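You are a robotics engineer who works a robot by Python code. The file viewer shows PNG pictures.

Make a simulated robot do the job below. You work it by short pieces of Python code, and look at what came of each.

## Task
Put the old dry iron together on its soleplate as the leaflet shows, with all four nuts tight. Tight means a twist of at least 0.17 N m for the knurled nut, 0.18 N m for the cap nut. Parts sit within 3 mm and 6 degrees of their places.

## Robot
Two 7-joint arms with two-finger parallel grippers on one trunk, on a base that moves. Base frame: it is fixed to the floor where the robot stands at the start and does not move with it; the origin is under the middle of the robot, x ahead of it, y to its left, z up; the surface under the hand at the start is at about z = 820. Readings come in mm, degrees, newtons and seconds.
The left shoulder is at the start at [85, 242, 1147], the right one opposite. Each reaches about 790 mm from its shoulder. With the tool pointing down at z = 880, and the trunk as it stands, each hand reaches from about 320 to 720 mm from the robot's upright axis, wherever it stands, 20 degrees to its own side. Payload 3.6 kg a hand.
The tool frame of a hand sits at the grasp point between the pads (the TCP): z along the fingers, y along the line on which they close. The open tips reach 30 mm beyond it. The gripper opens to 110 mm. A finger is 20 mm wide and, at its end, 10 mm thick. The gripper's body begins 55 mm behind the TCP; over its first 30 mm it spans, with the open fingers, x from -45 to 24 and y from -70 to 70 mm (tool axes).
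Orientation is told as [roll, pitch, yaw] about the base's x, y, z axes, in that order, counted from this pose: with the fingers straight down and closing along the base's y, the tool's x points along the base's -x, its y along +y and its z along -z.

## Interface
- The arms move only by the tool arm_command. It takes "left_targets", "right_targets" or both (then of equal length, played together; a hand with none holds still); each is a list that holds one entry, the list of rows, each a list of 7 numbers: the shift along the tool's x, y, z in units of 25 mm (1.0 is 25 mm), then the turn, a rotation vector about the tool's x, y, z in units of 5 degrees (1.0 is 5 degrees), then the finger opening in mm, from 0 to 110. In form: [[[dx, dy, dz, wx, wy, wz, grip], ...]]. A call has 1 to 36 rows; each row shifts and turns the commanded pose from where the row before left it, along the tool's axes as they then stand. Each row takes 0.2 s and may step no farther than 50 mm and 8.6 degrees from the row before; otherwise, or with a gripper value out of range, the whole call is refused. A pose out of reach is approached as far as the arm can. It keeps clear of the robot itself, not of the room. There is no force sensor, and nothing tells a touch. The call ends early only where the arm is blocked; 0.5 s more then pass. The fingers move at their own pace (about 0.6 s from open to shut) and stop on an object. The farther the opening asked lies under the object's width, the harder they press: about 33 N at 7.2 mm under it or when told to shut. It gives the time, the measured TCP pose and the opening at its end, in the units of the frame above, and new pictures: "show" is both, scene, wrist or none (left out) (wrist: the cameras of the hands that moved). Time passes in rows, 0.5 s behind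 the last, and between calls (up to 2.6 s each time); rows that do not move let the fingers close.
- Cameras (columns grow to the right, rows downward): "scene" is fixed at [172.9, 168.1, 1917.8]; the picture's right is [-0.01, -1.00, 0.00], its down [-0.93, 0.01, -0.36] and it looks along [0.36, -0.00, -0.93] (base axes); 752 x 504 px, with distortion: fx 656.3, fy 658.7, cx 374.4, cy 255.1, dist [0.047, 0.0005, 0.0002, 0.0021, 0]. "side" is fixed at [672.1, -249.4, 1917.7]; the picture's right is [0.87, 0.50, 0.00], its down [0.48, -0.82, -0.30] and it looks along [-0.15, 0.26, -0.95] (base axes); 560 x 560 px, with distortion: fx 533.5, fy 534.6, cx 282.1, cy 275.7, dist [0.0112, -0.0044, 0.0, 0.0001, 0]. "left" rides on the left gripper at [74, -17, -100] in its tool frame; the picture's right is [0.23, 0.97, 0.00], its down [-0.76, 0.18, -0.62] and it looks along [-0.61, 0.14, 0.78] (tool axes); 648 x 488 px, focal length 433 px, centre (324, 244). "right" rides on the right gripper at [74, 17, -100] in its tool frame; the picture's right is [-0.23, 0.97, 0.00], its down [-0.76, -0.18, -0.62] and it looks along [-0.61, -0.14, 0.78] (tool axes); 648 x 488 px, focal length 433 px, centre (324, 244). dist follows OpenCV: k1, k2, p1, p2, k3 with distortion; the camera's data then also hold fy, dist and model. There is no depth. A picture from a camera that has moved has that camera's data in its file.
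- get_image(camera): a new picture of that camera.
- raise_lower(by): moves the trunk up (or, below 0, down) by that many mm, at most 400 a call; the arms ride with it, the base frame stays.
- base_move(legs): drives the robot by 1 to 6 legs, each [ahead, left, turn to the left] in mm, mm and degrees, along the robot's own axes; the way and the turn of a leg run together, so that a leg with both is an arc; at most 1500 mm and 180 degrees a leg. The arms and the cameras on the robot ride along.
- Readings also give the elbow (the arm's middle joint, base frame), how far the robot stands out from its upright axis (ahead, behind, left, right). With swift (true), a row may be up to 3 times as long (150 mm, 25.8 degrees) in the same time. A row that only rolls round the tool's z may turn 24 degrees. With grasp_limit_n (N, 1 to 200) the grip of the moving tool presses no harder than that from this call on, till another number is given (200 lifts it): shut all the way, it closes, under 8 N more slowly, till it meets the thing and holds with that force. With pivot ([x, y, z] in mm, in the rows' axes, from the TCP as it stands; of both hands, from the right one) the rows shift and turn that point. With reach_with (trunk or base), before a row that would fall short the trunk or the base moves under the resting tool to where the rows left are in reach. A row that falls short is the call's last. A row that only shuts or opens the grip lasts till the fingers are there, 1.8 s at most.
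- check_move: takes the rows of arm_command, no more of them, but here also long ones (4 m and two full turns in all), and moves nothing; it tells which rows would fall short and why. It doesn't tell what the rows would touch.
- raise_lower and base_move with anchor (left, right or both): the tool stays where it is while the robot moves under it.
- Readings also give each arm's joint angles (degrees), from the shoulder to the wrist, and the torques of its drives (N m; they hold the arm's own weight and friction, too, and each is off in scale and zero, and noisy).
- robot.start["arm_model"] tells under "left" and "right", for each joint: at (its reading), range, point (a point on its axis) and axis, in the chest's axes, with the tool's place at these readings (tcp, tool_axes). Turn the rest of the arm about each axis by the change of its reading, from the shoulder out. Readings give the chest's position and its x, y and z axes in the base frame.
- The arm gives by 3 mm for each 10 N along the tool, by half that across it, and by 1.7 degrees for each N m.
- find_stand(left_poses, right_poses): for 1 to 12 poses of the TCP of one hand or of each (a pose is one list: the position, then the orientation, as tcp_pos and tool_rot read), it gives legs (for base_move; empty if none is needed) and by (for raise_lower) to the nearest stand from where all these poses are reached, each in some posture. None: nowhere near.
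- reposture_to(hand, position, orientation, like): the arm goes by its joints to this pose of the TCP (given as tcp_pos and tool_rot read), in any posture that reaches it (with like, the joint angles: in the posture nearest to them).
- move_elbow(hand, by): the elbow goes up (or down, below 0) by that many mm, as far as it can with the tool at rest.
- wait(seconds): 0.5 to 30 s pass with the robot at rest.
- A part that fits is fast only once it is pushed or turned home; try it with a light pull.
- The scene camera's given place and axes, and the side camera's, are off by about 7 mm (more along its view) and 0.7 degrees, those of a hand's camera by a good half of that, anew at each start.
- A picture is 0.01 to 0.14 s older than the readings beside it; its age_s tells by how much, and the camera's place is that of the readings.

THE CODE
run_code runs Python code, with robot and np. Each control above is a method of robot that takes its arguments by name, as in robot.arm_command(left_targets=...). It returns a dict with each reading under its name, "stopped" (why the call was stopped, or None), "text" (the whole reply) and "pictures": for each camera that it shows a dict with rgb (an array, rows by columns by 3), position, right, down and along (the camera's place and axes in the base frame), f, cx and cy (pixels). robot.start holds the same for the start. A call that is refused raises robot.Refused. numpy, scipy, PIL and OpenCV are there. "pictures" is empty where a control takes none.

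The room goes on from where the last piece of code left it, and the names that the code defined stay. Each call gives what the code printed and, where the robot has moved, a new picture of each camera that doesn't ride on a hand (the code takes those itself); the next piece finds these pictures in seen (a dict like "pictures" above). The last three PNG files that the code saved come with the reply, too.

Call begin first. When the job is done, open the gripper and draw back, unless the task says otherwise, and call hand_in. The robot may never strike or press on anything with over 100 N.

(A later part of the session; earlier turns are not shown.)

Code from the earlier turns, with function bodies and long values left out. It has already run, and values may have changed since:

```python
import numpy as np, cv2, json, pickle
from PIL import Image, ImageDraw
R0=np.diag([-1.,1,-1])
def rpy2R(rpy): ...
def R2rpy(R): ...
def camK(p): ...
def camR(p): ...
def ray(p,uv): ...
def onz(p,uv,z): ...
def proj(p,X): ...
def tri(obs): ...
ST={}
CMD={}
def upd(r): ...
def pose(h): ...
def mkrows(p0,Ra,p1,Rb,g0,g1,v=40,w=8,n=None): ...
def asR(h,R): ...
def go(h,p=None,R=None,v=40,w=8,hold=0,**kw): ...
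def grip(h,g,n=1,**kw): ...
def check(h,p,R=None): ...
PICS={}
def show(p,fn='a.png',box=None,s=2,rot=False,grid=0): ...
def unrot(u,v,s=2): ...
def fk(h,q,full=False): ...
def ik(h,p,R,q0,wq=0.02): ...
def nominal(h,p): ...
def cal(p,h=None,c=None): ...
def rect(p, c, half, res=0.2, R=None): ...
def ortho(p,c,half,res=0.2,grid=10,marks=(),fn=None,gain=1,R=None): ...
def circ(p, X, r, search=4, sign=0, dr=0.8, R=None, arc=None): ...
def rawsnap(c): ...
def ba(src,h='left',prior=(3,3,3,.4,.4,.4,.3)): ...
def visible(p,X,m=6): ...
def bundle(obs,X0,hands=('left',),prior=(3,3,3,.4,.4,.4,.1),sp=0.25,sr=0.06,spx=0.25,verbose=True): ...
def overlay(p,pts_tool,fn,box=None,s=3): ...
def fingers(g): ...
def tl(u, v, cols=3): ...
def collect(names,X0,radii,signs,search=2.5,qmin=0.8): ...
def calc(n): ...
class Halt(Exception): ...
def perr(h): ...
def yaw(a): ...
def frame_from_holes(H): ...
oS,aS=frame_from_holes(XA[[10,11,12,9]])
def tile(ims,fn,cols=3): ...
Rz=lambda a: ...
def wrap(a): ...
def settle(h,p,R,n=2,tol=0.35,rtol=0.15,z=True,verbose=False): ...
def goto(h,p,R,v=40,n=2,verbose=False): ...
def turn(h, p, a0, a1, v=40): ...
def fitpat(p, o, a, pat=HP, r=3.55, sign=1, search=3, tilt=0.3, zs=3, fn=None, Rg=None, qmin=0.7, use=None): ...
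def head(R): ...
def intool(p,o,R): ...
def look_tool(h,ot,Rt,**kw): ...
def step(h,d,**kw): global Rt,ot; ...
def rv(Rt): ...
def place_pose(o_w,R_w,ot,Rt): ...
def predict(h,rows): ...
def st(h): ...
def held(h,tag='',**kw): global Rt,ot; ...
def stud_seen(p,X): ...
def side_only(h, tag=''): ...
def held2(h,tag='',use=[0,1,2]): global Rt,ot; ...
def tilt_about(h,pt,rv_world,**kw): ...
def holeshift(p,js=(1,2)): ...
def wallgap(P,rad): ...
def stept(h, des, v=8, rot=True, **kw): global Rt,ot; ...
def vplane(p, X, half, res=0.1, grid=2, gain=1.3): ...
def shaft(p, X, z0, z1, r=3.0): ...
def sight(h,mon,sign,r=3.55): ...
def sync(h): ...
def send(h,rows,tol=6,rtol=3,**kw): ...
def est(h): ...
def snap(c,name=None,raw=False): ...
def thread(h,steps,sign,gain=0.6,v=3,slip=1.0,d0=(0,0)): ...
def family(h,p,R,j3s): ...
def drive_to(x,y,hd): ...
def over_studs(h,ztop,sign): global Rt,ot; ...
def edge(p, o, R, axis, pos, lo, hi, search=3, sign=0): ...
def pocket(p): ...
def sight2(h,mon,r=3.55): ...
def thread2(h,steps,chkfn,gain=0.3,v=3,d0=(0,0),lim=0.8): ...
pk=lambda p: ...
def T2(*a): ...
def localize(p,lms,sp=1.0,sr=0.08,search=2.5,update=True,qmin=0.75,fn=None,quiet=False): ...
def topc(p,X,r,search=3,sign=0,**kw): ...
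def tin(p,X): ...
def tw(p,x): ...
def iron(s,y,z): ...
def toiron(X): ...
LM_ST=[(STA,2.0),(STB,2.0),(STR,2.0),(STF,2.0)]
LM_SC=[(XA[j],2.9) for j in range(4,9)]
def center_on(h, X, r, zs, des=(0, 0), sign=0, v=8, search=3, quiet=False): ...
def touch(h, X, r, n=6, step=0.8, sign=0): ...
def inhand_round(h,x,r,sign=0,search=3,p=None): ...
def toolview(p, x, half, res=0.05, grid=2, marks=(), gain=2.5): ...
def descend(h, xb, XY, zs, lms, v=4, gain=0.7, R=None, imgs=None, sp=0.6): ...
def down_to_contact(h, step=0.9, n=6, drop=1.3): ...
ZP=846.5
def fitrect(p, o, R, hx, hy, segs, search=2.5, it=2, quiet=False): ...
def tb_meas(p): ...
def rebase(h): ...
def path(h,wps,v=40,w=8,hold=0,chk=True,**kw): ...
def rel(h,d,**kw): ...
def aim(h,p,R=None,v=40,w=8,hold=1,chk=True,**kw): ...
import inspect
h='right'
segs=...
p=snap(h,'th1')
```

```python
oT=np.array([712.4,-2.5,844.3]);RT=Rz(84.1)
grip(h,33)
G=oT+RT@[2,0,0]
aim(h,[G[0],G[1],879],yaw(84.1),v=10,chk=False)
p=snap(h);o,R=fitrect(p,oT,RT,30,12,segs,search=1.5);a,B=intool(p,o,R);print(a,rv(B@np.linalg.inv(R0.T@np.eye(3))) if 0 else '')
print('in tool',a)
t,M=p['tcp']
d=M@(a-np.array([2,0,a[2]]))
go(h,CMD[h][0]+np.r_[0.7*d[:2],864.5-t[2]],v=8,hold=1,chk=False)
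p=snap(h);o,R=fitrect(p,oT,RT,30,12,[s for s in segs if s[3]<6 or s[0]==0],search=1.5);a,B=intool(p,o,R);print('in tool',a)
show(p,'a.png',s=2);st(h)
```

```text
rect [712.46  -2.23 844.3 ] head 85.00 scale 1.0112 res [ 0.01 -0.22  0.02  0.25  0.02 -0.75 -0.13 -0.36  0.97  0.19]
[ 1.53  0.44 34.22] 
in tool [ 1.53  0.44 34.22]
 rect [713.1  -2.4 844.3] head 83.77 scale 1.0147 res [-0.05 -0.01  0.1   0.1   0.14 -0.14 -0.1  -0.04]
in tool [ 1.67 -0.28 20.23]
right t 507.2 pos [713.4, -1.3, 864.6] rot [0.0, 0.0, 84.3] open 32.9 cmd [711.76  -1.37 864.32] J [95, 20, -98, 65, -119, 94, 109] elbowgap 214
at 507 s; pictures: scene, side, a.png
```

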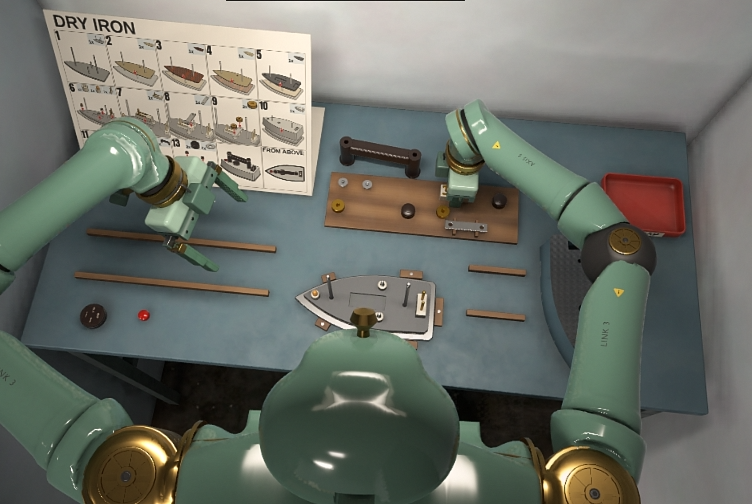

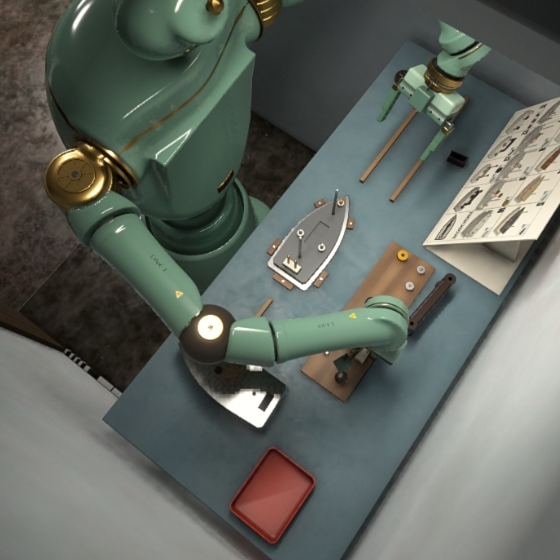

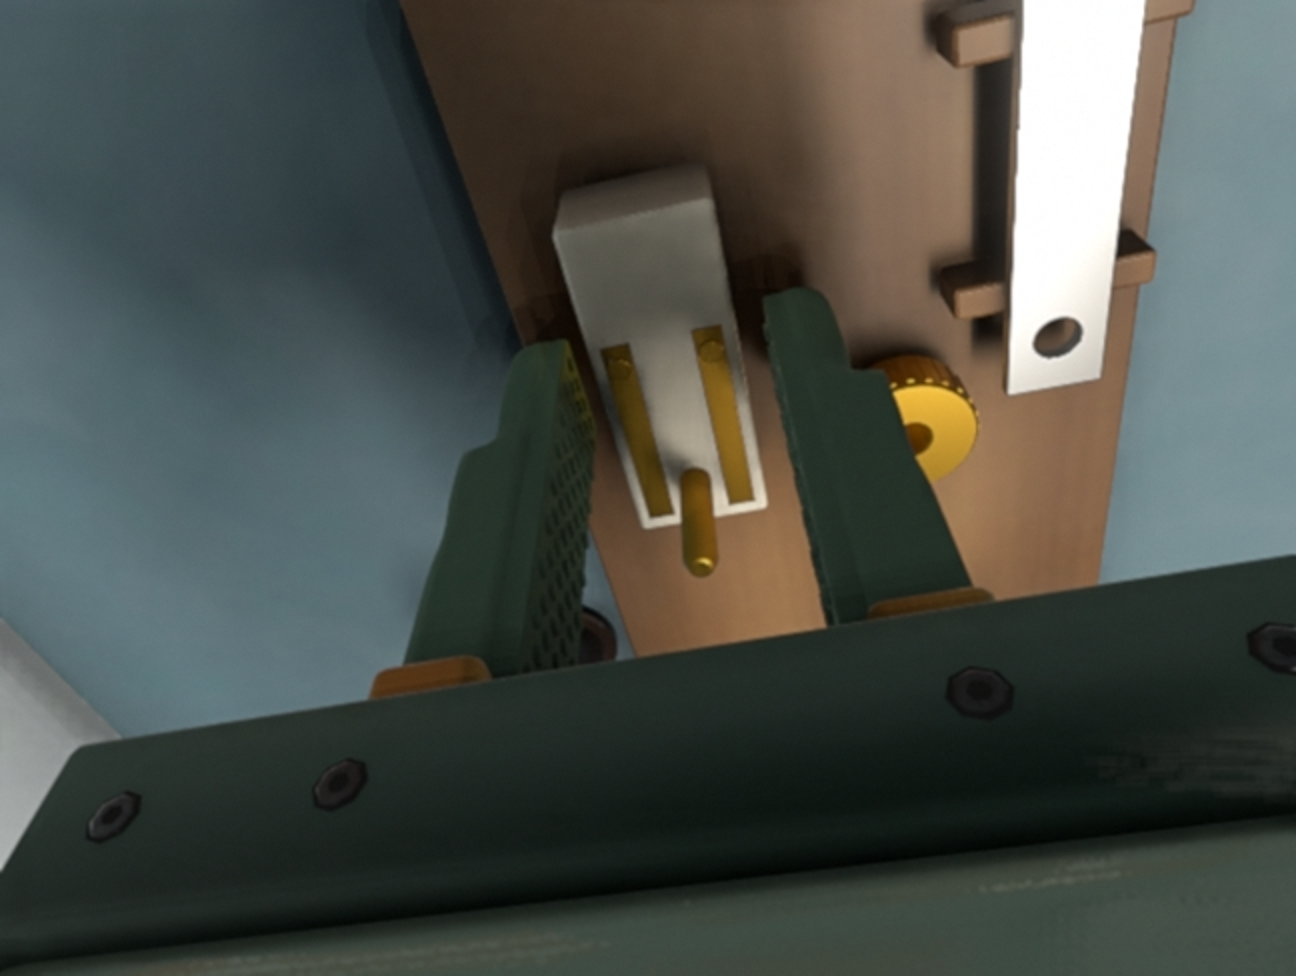

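```python
grip(h,0,2,grasp_limit_n=20)
p0=snap(h,'th2');st(h)
rel(h,[0,0,12],v=5,hold=1,chk=False)
p1=snap(h,'th3');st(h)
segh=[(0,-1,-10,-2),(0,-1,2,10),(0,1,-11,-6),(0,1,6,11),(1,1,-28,-20),(1,1,-20,-12),(1,-1,-28,-20),(1,-1,-20,-12),(1,1,24,29),(1,-1,24,29)]
def th_inhand(p,zt=19.3):
    t,M=p['tcp'];o,R=fitrect(p,t+M@[1.7,0,zt],M@R0,30,12,segh,search=1.5);a,B=intool(p,o,R);print('in tool',a,'yaw rel',head(R0@B) if 0 else np.degrees(np.arctan2(B[1,0],-B[0,0])));return a,B
for zt in (19,20): th_inhand(p0,zt);th_inhand(p1,zt)
tile([show(p0,'a.png',box=(220,50,460,320),s=3),show(p1,'a.png',box=(220,50,460,320),s=3)],'a.png',2)
```

```text
right t 508.1 pos [713.0, -1.0, 864.9] rot [0.1, 0.0, 84.4] open 23.1 cmd [711.76  -1.37 864.32] J [95, 20, -98, 65, -119, 94, 109] elbowgap 211
right t 509.4 pos [712.4, -0.6, 876.8] rot [0.2, -0.1, 84.3] open 23.1 cmd [711.76  -1.37 876.32] J [96, 20, -98, 66, -119, 96, 109] elbowgap 216
 rect [712.91  -3.5  845.53] head 83.74 scale 1.0001 res [ 0.05 -0.14  0.19 -0.1   0.15  0.3  -0.2  -0.15 -0.67  0.58]
in tool [ 2.79 -0.2  19.  ] yaw rel -0.3817001906869644
 rect [712.67  -3.47 857.62] head 83.82 scale 1.0007 res [ 0.02 -0.13  0.18 -0.07  0.15  0.25 -0.18 -0.14 -0.67  0.6 ]
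in tool [ 2.81 -0.19 19.  ] yaw rel -0.3916615242517477
 rect [713.08  -2.92 844.53] head 83.76 scale 1.0080 res [ 0.05 -0.15  0.17 -0.08  0.16  0.26 -0.2  -0.15 -0.64  0.55]
in tool [ 2.19 -0.32 20.  ] yaw rel -0.3631358872253215
 rect [712.83  -2.88 856.62] head 83.83 scale 1.0089 res [ 0.04 -0.15  0.2  -0.09  0.16  0.25 -0.18 -0.14 -0.68  0.59]
in tool [ 2.21 -0.29 20.  ] yaw rel -0.37853067546180463
Traceback (most recent call last):
  File "code95", line 9, in <module>
    tile([show(p0,'a.png',box=(220,50,460,320),s=3),show(p1,'a.png',box=(220,50,460,320),s=3)],'a.png',2)
    ~~~~^^^^^^^^^^^^^^^^^^^^^^^^^^^^^^^^^^^^^^^^^^^^^^^^^^^^^^^^^^^^^^^^^^^^^^^^^^^^^^^^^^^^^^^^^^^^^^^^^
  File "code23", line 3, in tile
    w=max(i.width for i in ims);h=max(i.height for i in ims);rows=(len(ims)+cols-1)//cols
  File "code23", line 3, in <genexpr>
    w=max(i.width for i in ims);h=max(i.height for i in ims);rows=(len(ims)+cols-1)//cols
          ^^^^^^^
AttributeError: 'NoneType' object has no attribute 'width'
at 509 s; pictures: scene, side, a.png
```

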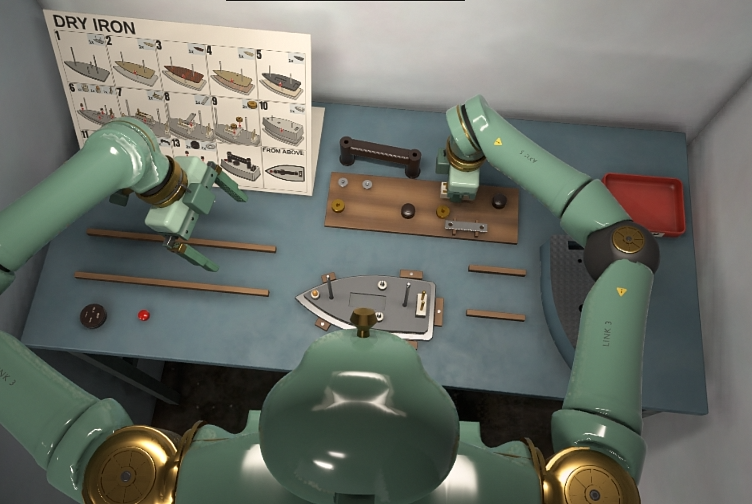

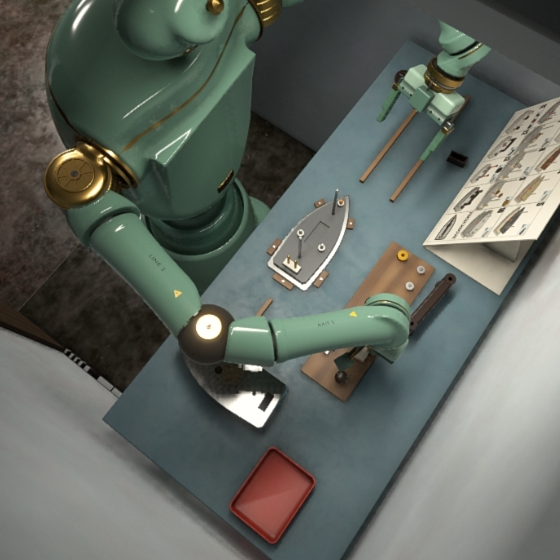

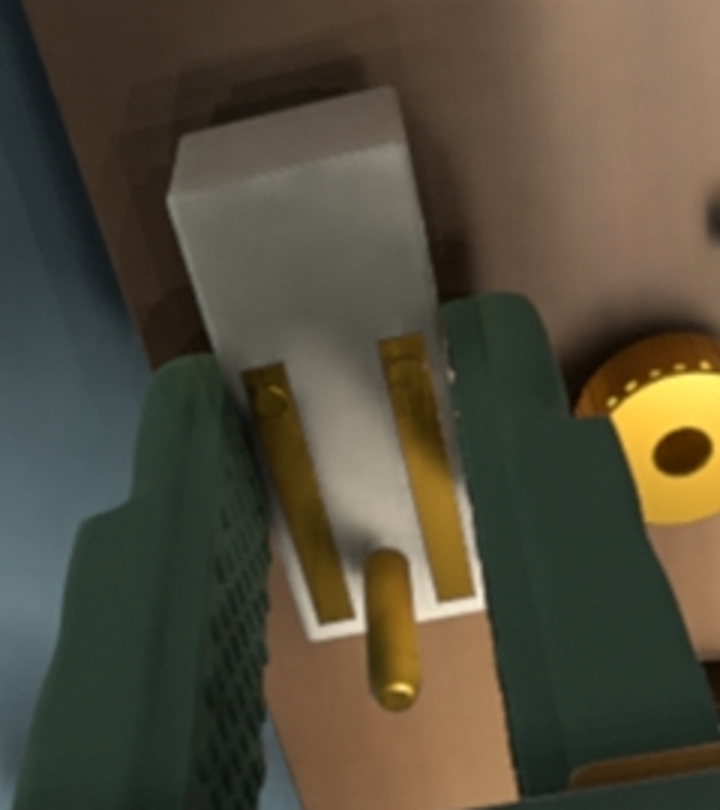

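```python
def crop(p,box,s=3,rot=False):
    im=Image.fromarray(p['rgb']).crop(box);im=im.resize((im.width*s,im.height*s),Image.BICUBIC)
    return im.rotate(180) if rot else im
xT=np.array([2.2,-0.15,20.0]);xbT=xT+[0,0,16]
aim(h,[712,-1,1015],yaw(84),v=30)
X=iron(24.2,0,1015)
aim(h,X,yaw(aS),v=35)
aim(h,iron(24.2,0,960),yaw(aS),v=15)
p,n=localize(snap(h,'th4'),LM_ST+LM_SC,fn='b.png')
show(p,'a.png',s=2);st(h)
ortho(p,iron(22,0,ZP),45,res=0.1,fn='c.png',R=Rz(aS),gain=1.6)
```

```text
localize n 3 d [0.52 1.15 0.02] [ 0.03 -0.   -0.01] px 0.23
right t 514.3 pos [505.9, 162.6, 957.6] rot [-0.1, 0.0, 83.8] open 23.1 cmd [506.11 163.62 960.  ] J [102, 12, -91, 109, -123, 108, 155] elbowgap 256
at 514 s; pictures: scene, side, b.png, a.png, c.png
```

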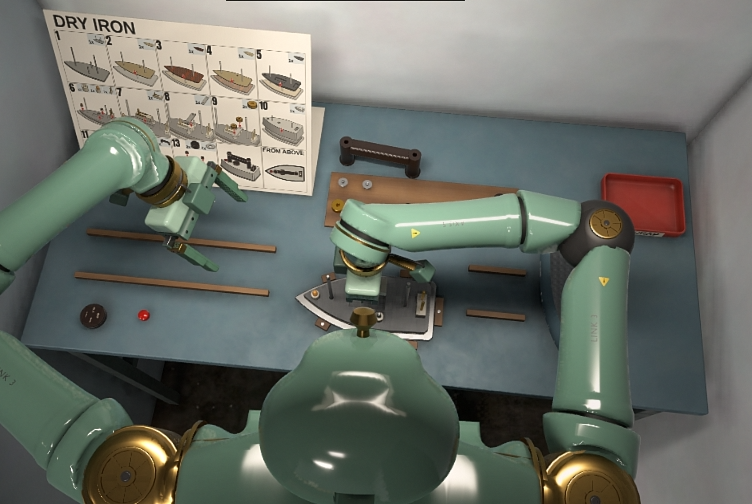

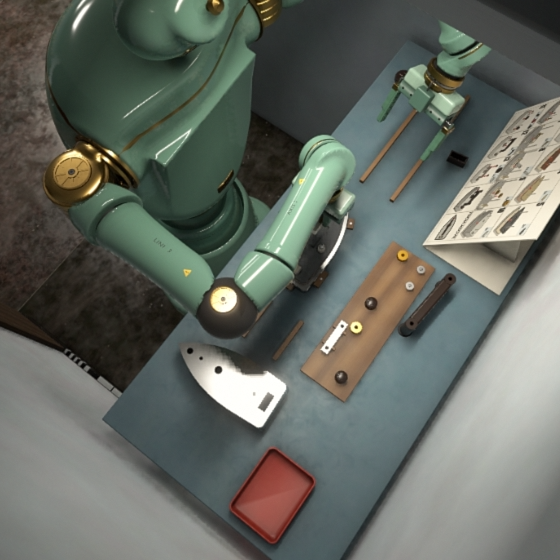

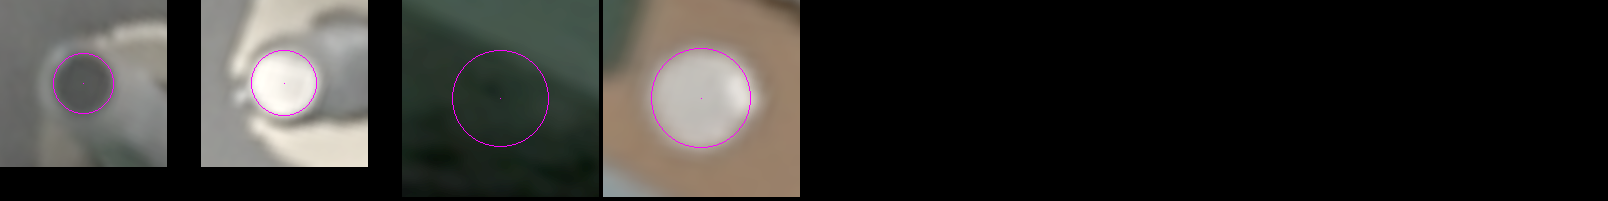

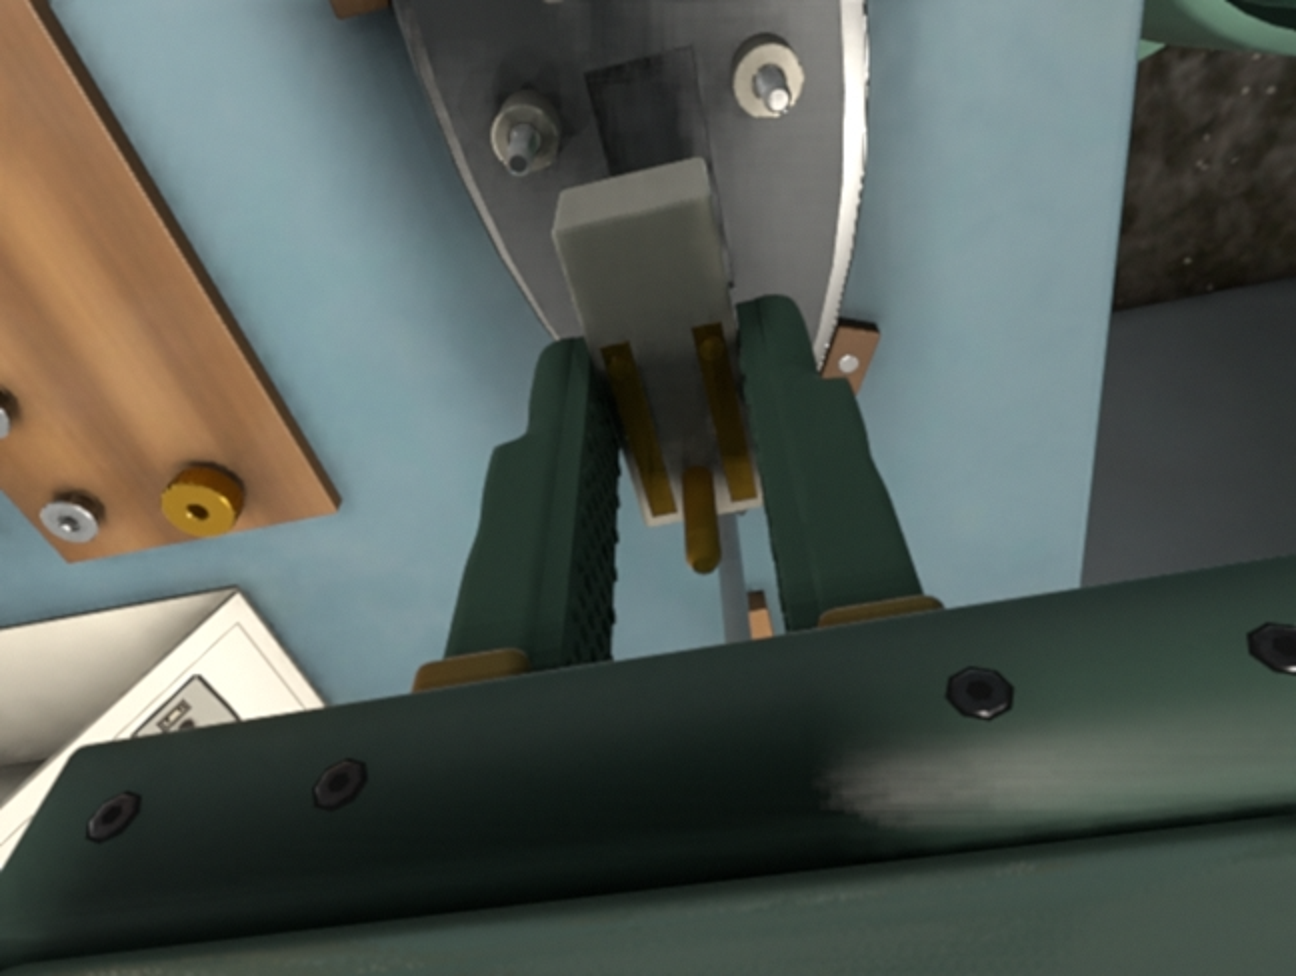

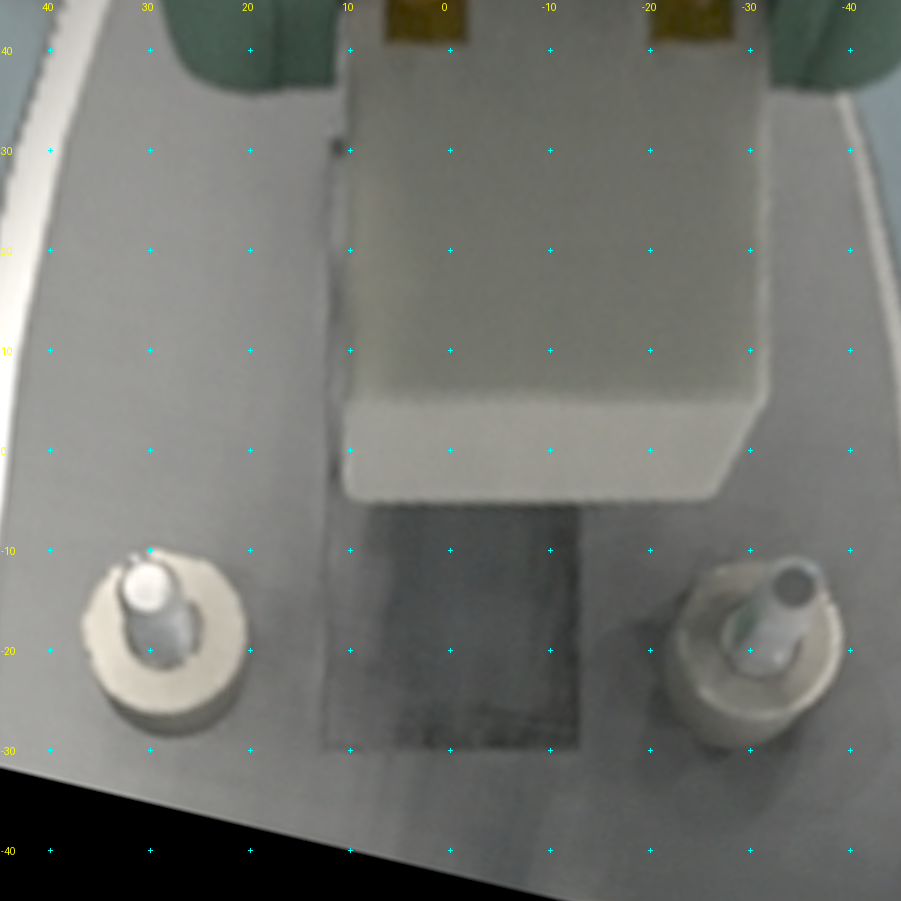

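```python
XY=iron(22.3,0,0)
ims=[]
p=descend(h,xbT,XY,[895,870,856,849],LM_ST[:2]+LM_SC,v=8,gain=0.6,imgs=ims)
th_inhand(p,20)
show(p,'a.png',box=(170,0,480,330),s=4)
ortho(p,iron(0,0,ZP),25,res=0.06,grid=5,fn='c.png',R=Rz(aS),gain=1.8)
show(snap('left'),'b.png',box=(180,40,400,340),s=3,rot=True);st(h)
```

```text
z 894.6 (asked 895.0) n2 xy off [0.36 0.8 ] tq [12.39, 0.47, 6.8, 0.35]
 z 869.9 (asked 870.0) n3 xy off [0.53 0.09] tq [13.28, 0.54, 6.83, 0.86]
 z 856.4 (asked 856.0) n2 xy off [0.42 0.39] tq [12.68, -0.37, 6.17, 0.77]
 z 848.5 (asked 849.0) n2 xy off [-0.08 -0.47] tq [12.65, -0.11, 6.26, 0.83]
 rect [506.04 161.43 864.49] head 83.39 scale 1.0021 res [ 0.55 -0.6   0.13 -0.08  0.27  0.22 -0.18 -0.13 -0.62  0.43]
in tool [ 1.96 -0.35 20.  ] yaw rel -0.4210927370567981
right t 517.9 pos [506.4, 163.2, 884.1] rot [0.0, -0.2, 83.7] open 23.1 cmd [505.   162.66 886.24] J [95, 12, -98, 108, -129, 100, 158] elbowgap 257
at 518 s; pictures: scene, side, a.png, c.png, b.png
```

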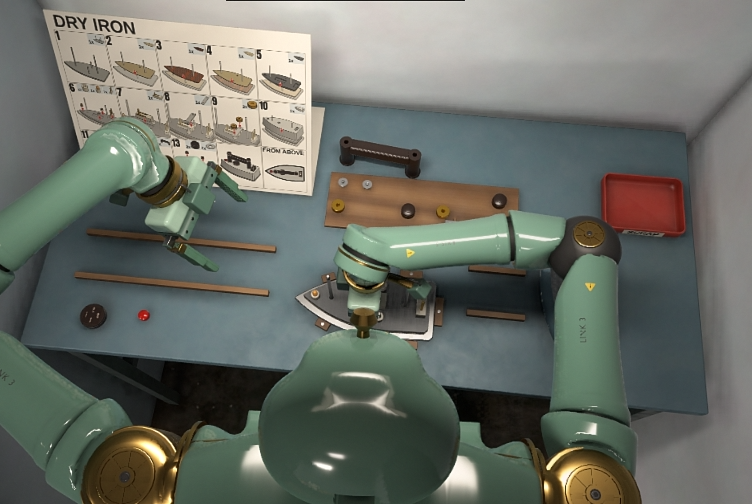

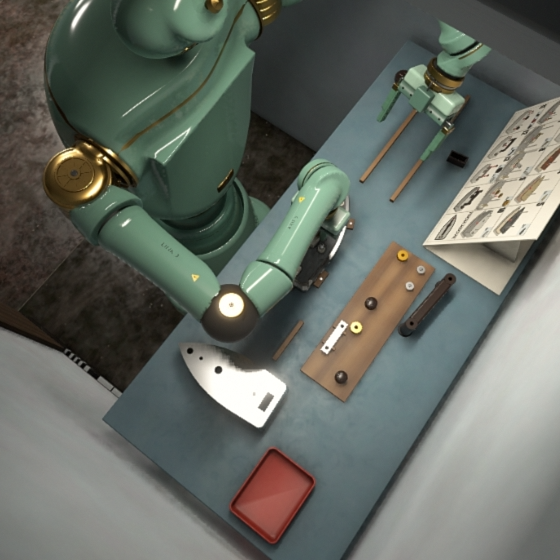

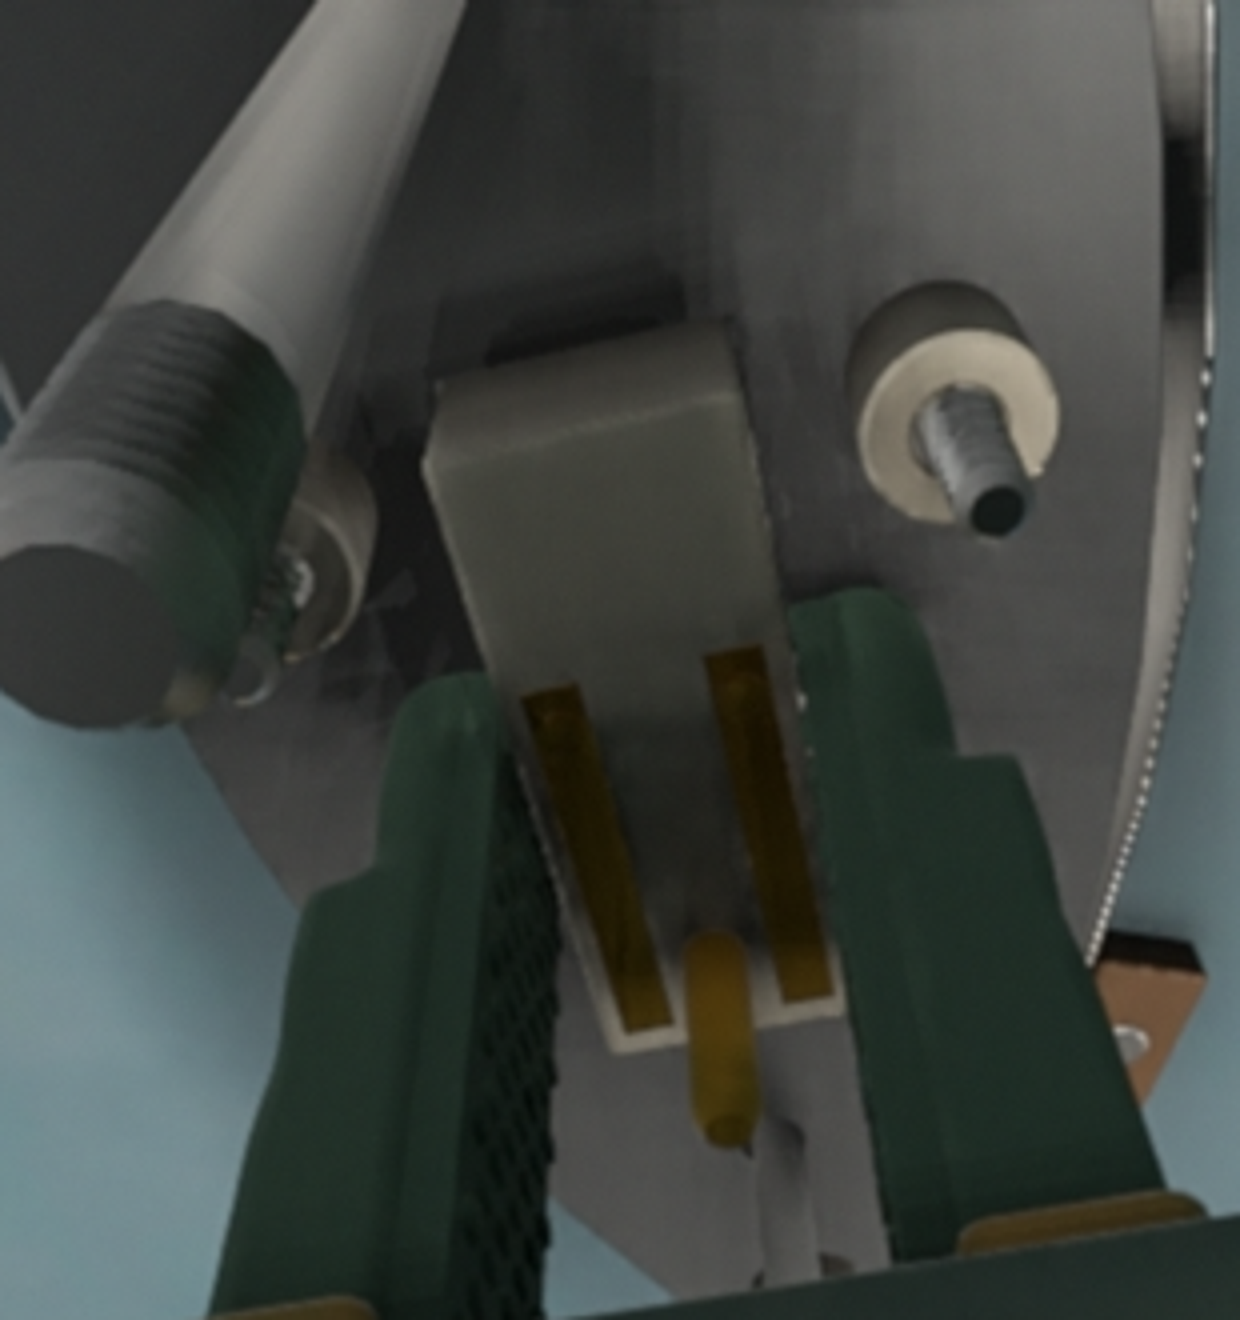

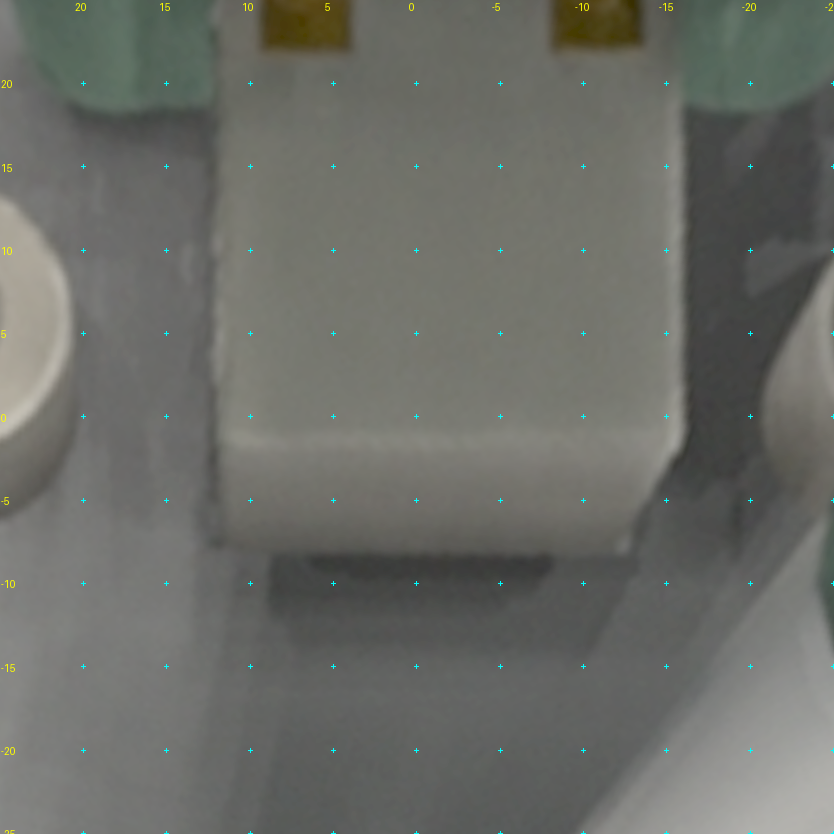

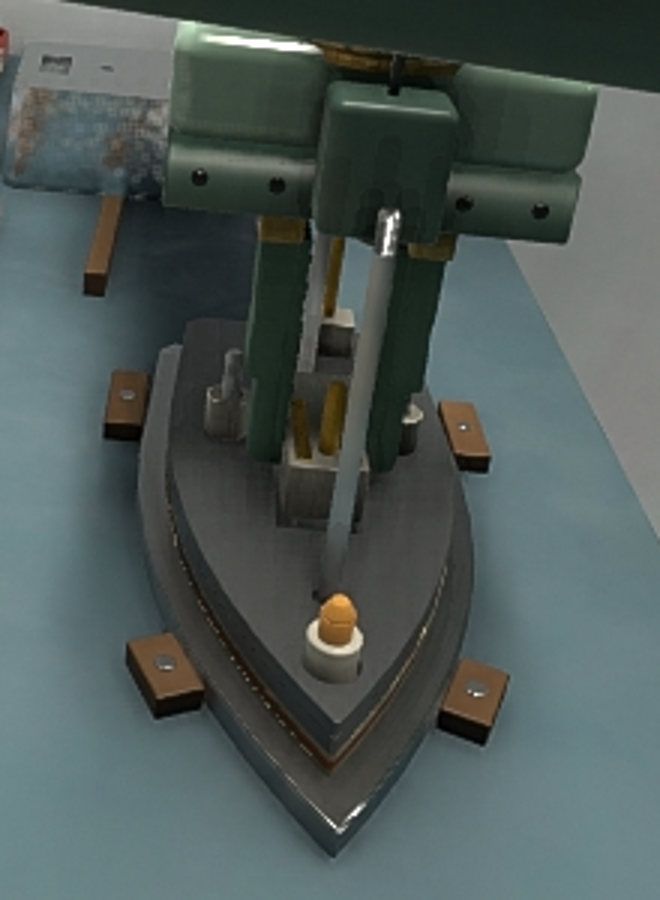

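```python
es=Rz(aS)[:,0];ey=Rz(aS)[:,1]
go(h,CMD[h][0]+1.1*es,v=3,hold=2,chk=False)
p,n=localize(snap(h),LM_ST[:2]+LM_SC,sp=0.6)
print(toiron(tw(p,xbT)))
ortho(p,iron(0,0,ZP),25,res=0.06,grid=5,fn='c.png',R=Rz(aS),gain=2.2)
pl=snap('left');show(pl,'b.png',box=(250,130,330,210),s=10,rot=True);st(h)
```

```text
localize n 1 d [-0.25  0.2   0.11] [-0.  0. -0.] px 0.03
[ 23.18  -0.05 848.12]
right t 518.7 pos [507.2, 164.6, 882.8] rot [-0.1, -0.2, 83.7] open 23.1 cmd [505.12 163.76 886.24] J [95, 12, -98, 107, -129, 100, 158] elbowgap 262
at 519 s; pictures: scene, side, c.png, b.png
```

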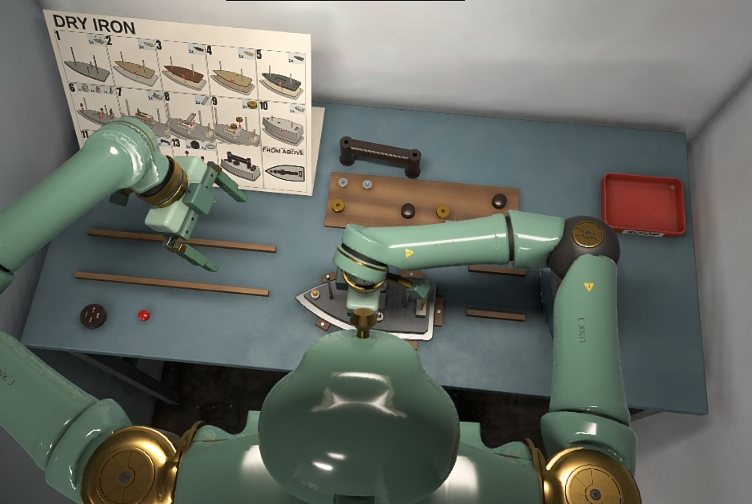

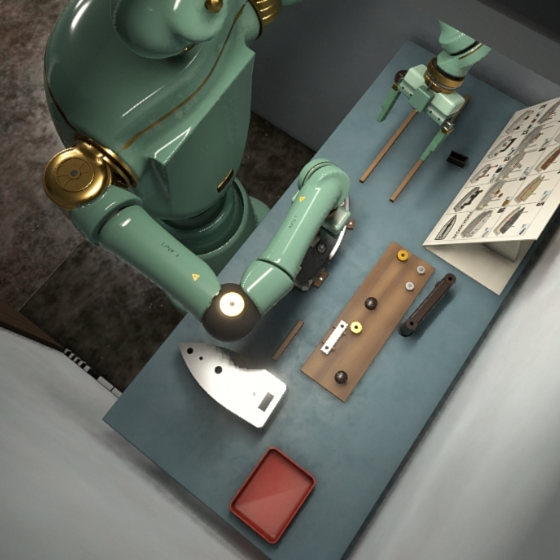

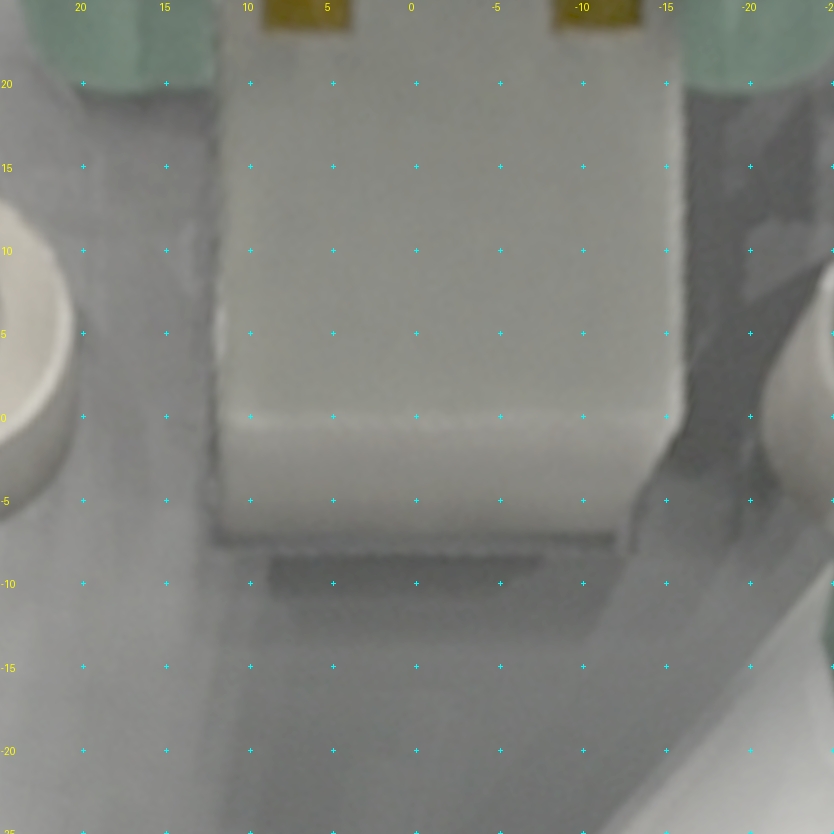

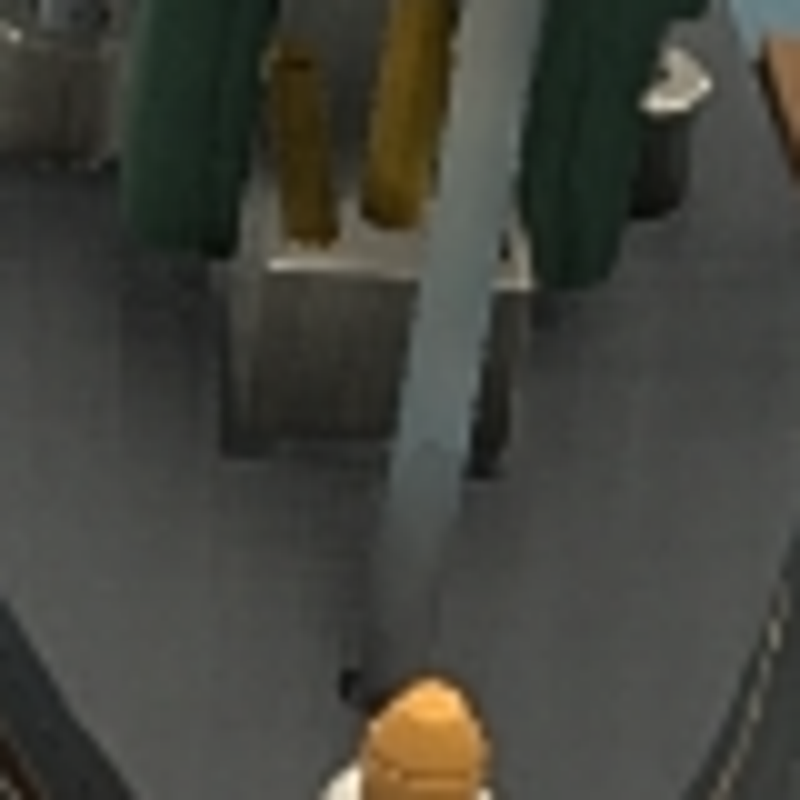

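```python
ims=[]
for k in range(6):
    go(h,CMD[h][0]+[0,0,-1.3],v=3,hold=1,chk=False)
    p,n=localize(snap(h),LM_ST[:2]+LM_SC,sp=0.6,quiet=True,search=2)
    print(k,'cmd %.1f'%CMD[h][0][2],'read %.1f'%pose(h)[0][2],n,toiron(tw(p,xbT)),'tq',ST[h+'_joint torques'][:4])
    ims.append(crop(p,(250,40,450,200),3))
tile(ims,'a.png',3);th_inhand(p,20)
pl=snap('left');show(pl,'b.png',box=(250,130,330,210),s=10,rot=True);st(h)
```

```text
0 cmd 884.9 read 883.1 1 [ 23.68  -0.53 847.03] tq [12.27, -0.61, 6.39, 0.88]
1 cmd 883.6 read 882.4 1 [ 23.48  -0.13 845.93] tq [12.53, -0.02, 6.32, 1.1]
2 cmd 882.3 read 880.3 1 [ 23.55  -0.16 844.48] tq [13.27, -0.45, 5.93, 1.82]
3 cmd 881.0 read 879.0 2 [ 23.78  -0.21 842.79] tq [12.46, 0.48, 6.78, 1.01]
4 cmd 879.7 read 877.8 1 [ 23.23  -0.18 841.48] tq [12.59, -0.75, 5.74, 1.02]
5 cmd 878.4 read 877.8 1 [ 23.57  -0.38 840.85] tq [12.14, 0.01, 5.83, 0.78]
 rect [506.61 162.89 856.85] head 83.26 scale 1.0093 res [ 0.04 -0.16  0.18 -0.07  0.18  0.13 -0.14 -0.1  -0.57  0.5 ]
in tool [ 2.22 -0.37 20.  ] yaw rel -0.5940577107725954
right t 522.5 pos [507.1, 164.3, 877.8] rot [-0.1, 0.0, 83.8] open 23.1 cmd [505.12 163.76 878.44] J [94, 12, -98, 107, -130, 100, 158] elbowgap 258
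at 523 s; pictures: scene, side, a.png, b.png
```

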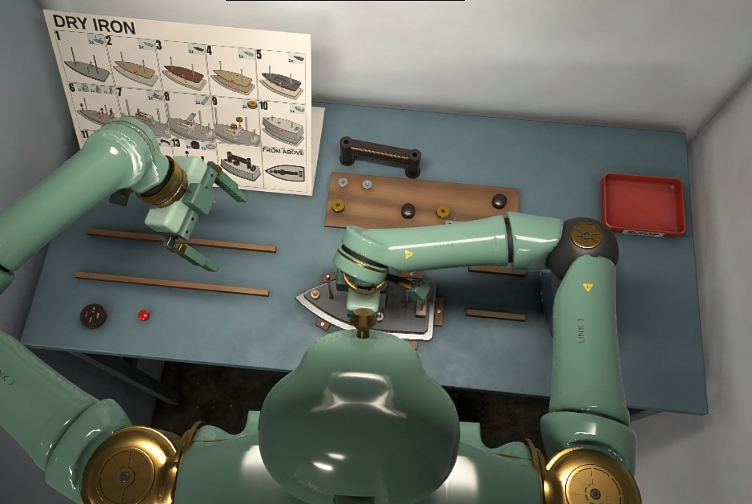

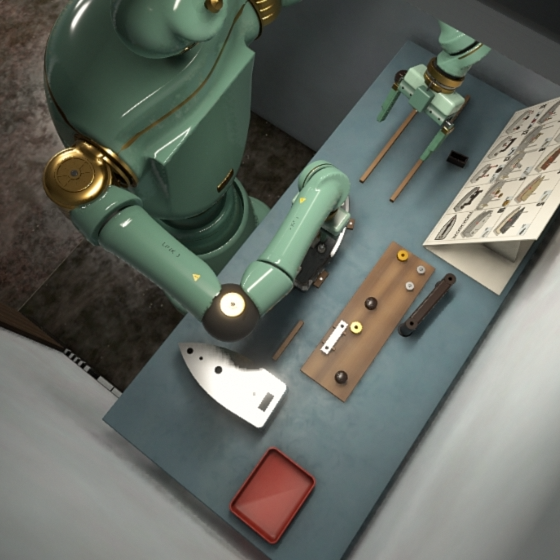

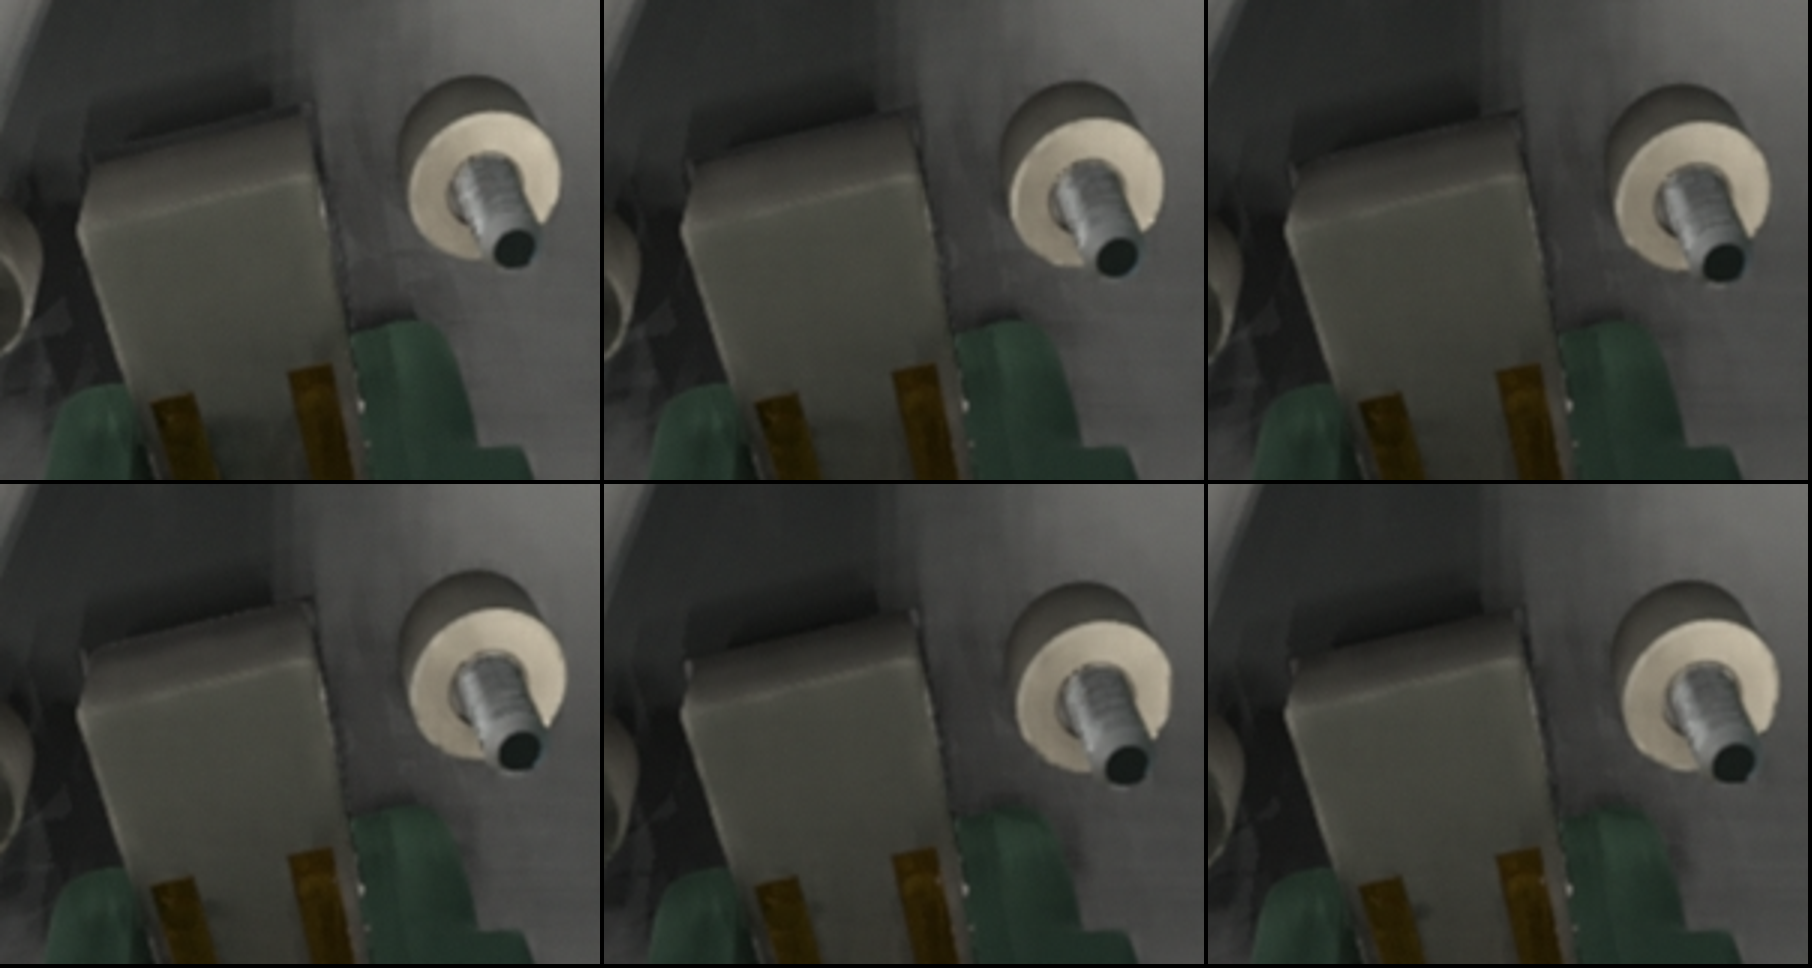

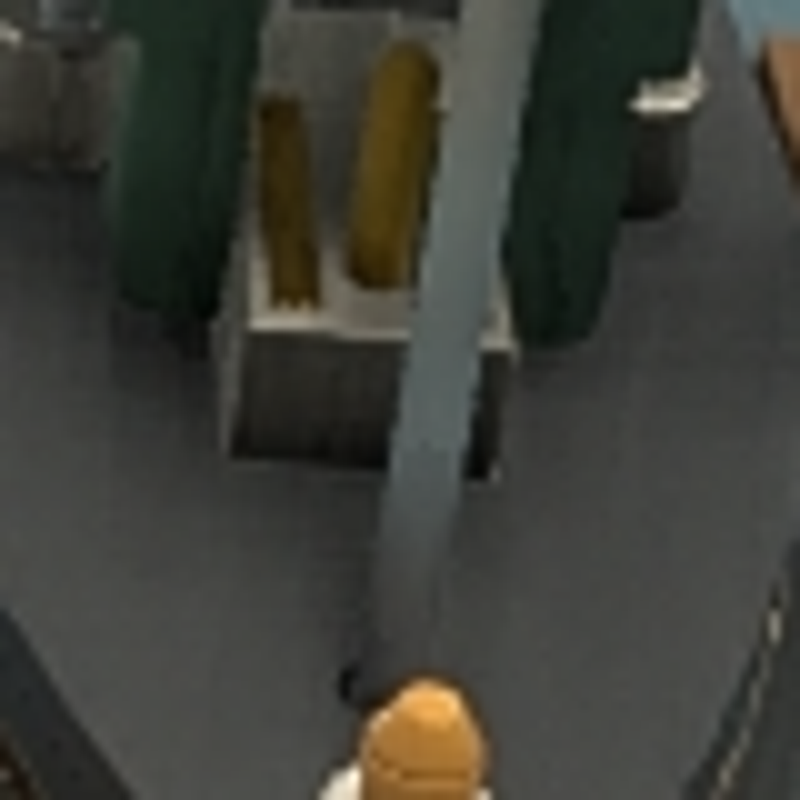

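```python
grip(h,31,2)
rel(h,[0,0,45],v=10,hold=1,chk=False)
p,n=localize(snap(h,'th5'),LM_ST+LM_SC)
for z in (857.5,858.5,859.5):
    o,R=fitrect(p,iron(22.4,0,z),Rz(aS),30,12,segs,search=1.5);print(toiron(o))
show(p,'a.png',box=(170,0,480,330),s=3)
rel(h,[0,0,95],v=25,hold=1,chk=False)
show(snap('left'),'b.png',box=(220,80,360,260),s=5,rot=True);st(h)
```

```text
localize n 3 d [-0.97 -0.23 -0.23] [-0.03  0.07  0.03] px 0.15
 rect [506.56 162.37 857.5 ] head 83.92 scale 1.0093 res [ 0.01  0.02  0.01  0.22 -0.11  0.   -0.1  -0.09  0.08 -0.05]
[ 23.    -0.58 857.5 ]
 rect [506.41 161.9  858.5 ] head 83.92 scale 1.0034 res [ 0.02  0.02  0.01  0.23 -0.16  0.01 -0.09 -0.08  0.09 -0.04]
[ 22.52  -0.48 858.5 ]
 rect [506.3  161.48 859.5 ] head 83.92 scale 0.9977 res [ 0.01  0.02  0.01  0.21 -0.12 -0.01 -0.09 -0.08  0.09 -0.05]
[ 22.09  -0.41 859.5 ]
right t 526.1 pos [505.9, 164.9, 1017.0] rot [-0.1, 0.0, 83.8] open 31.0 cmd [ 505.12  163.76 1018.44] J [109, 12, -87, 108, -117, 112, 152] elbowgap 257
at 526 s; pictures: scene, side, a.png, b.png
```

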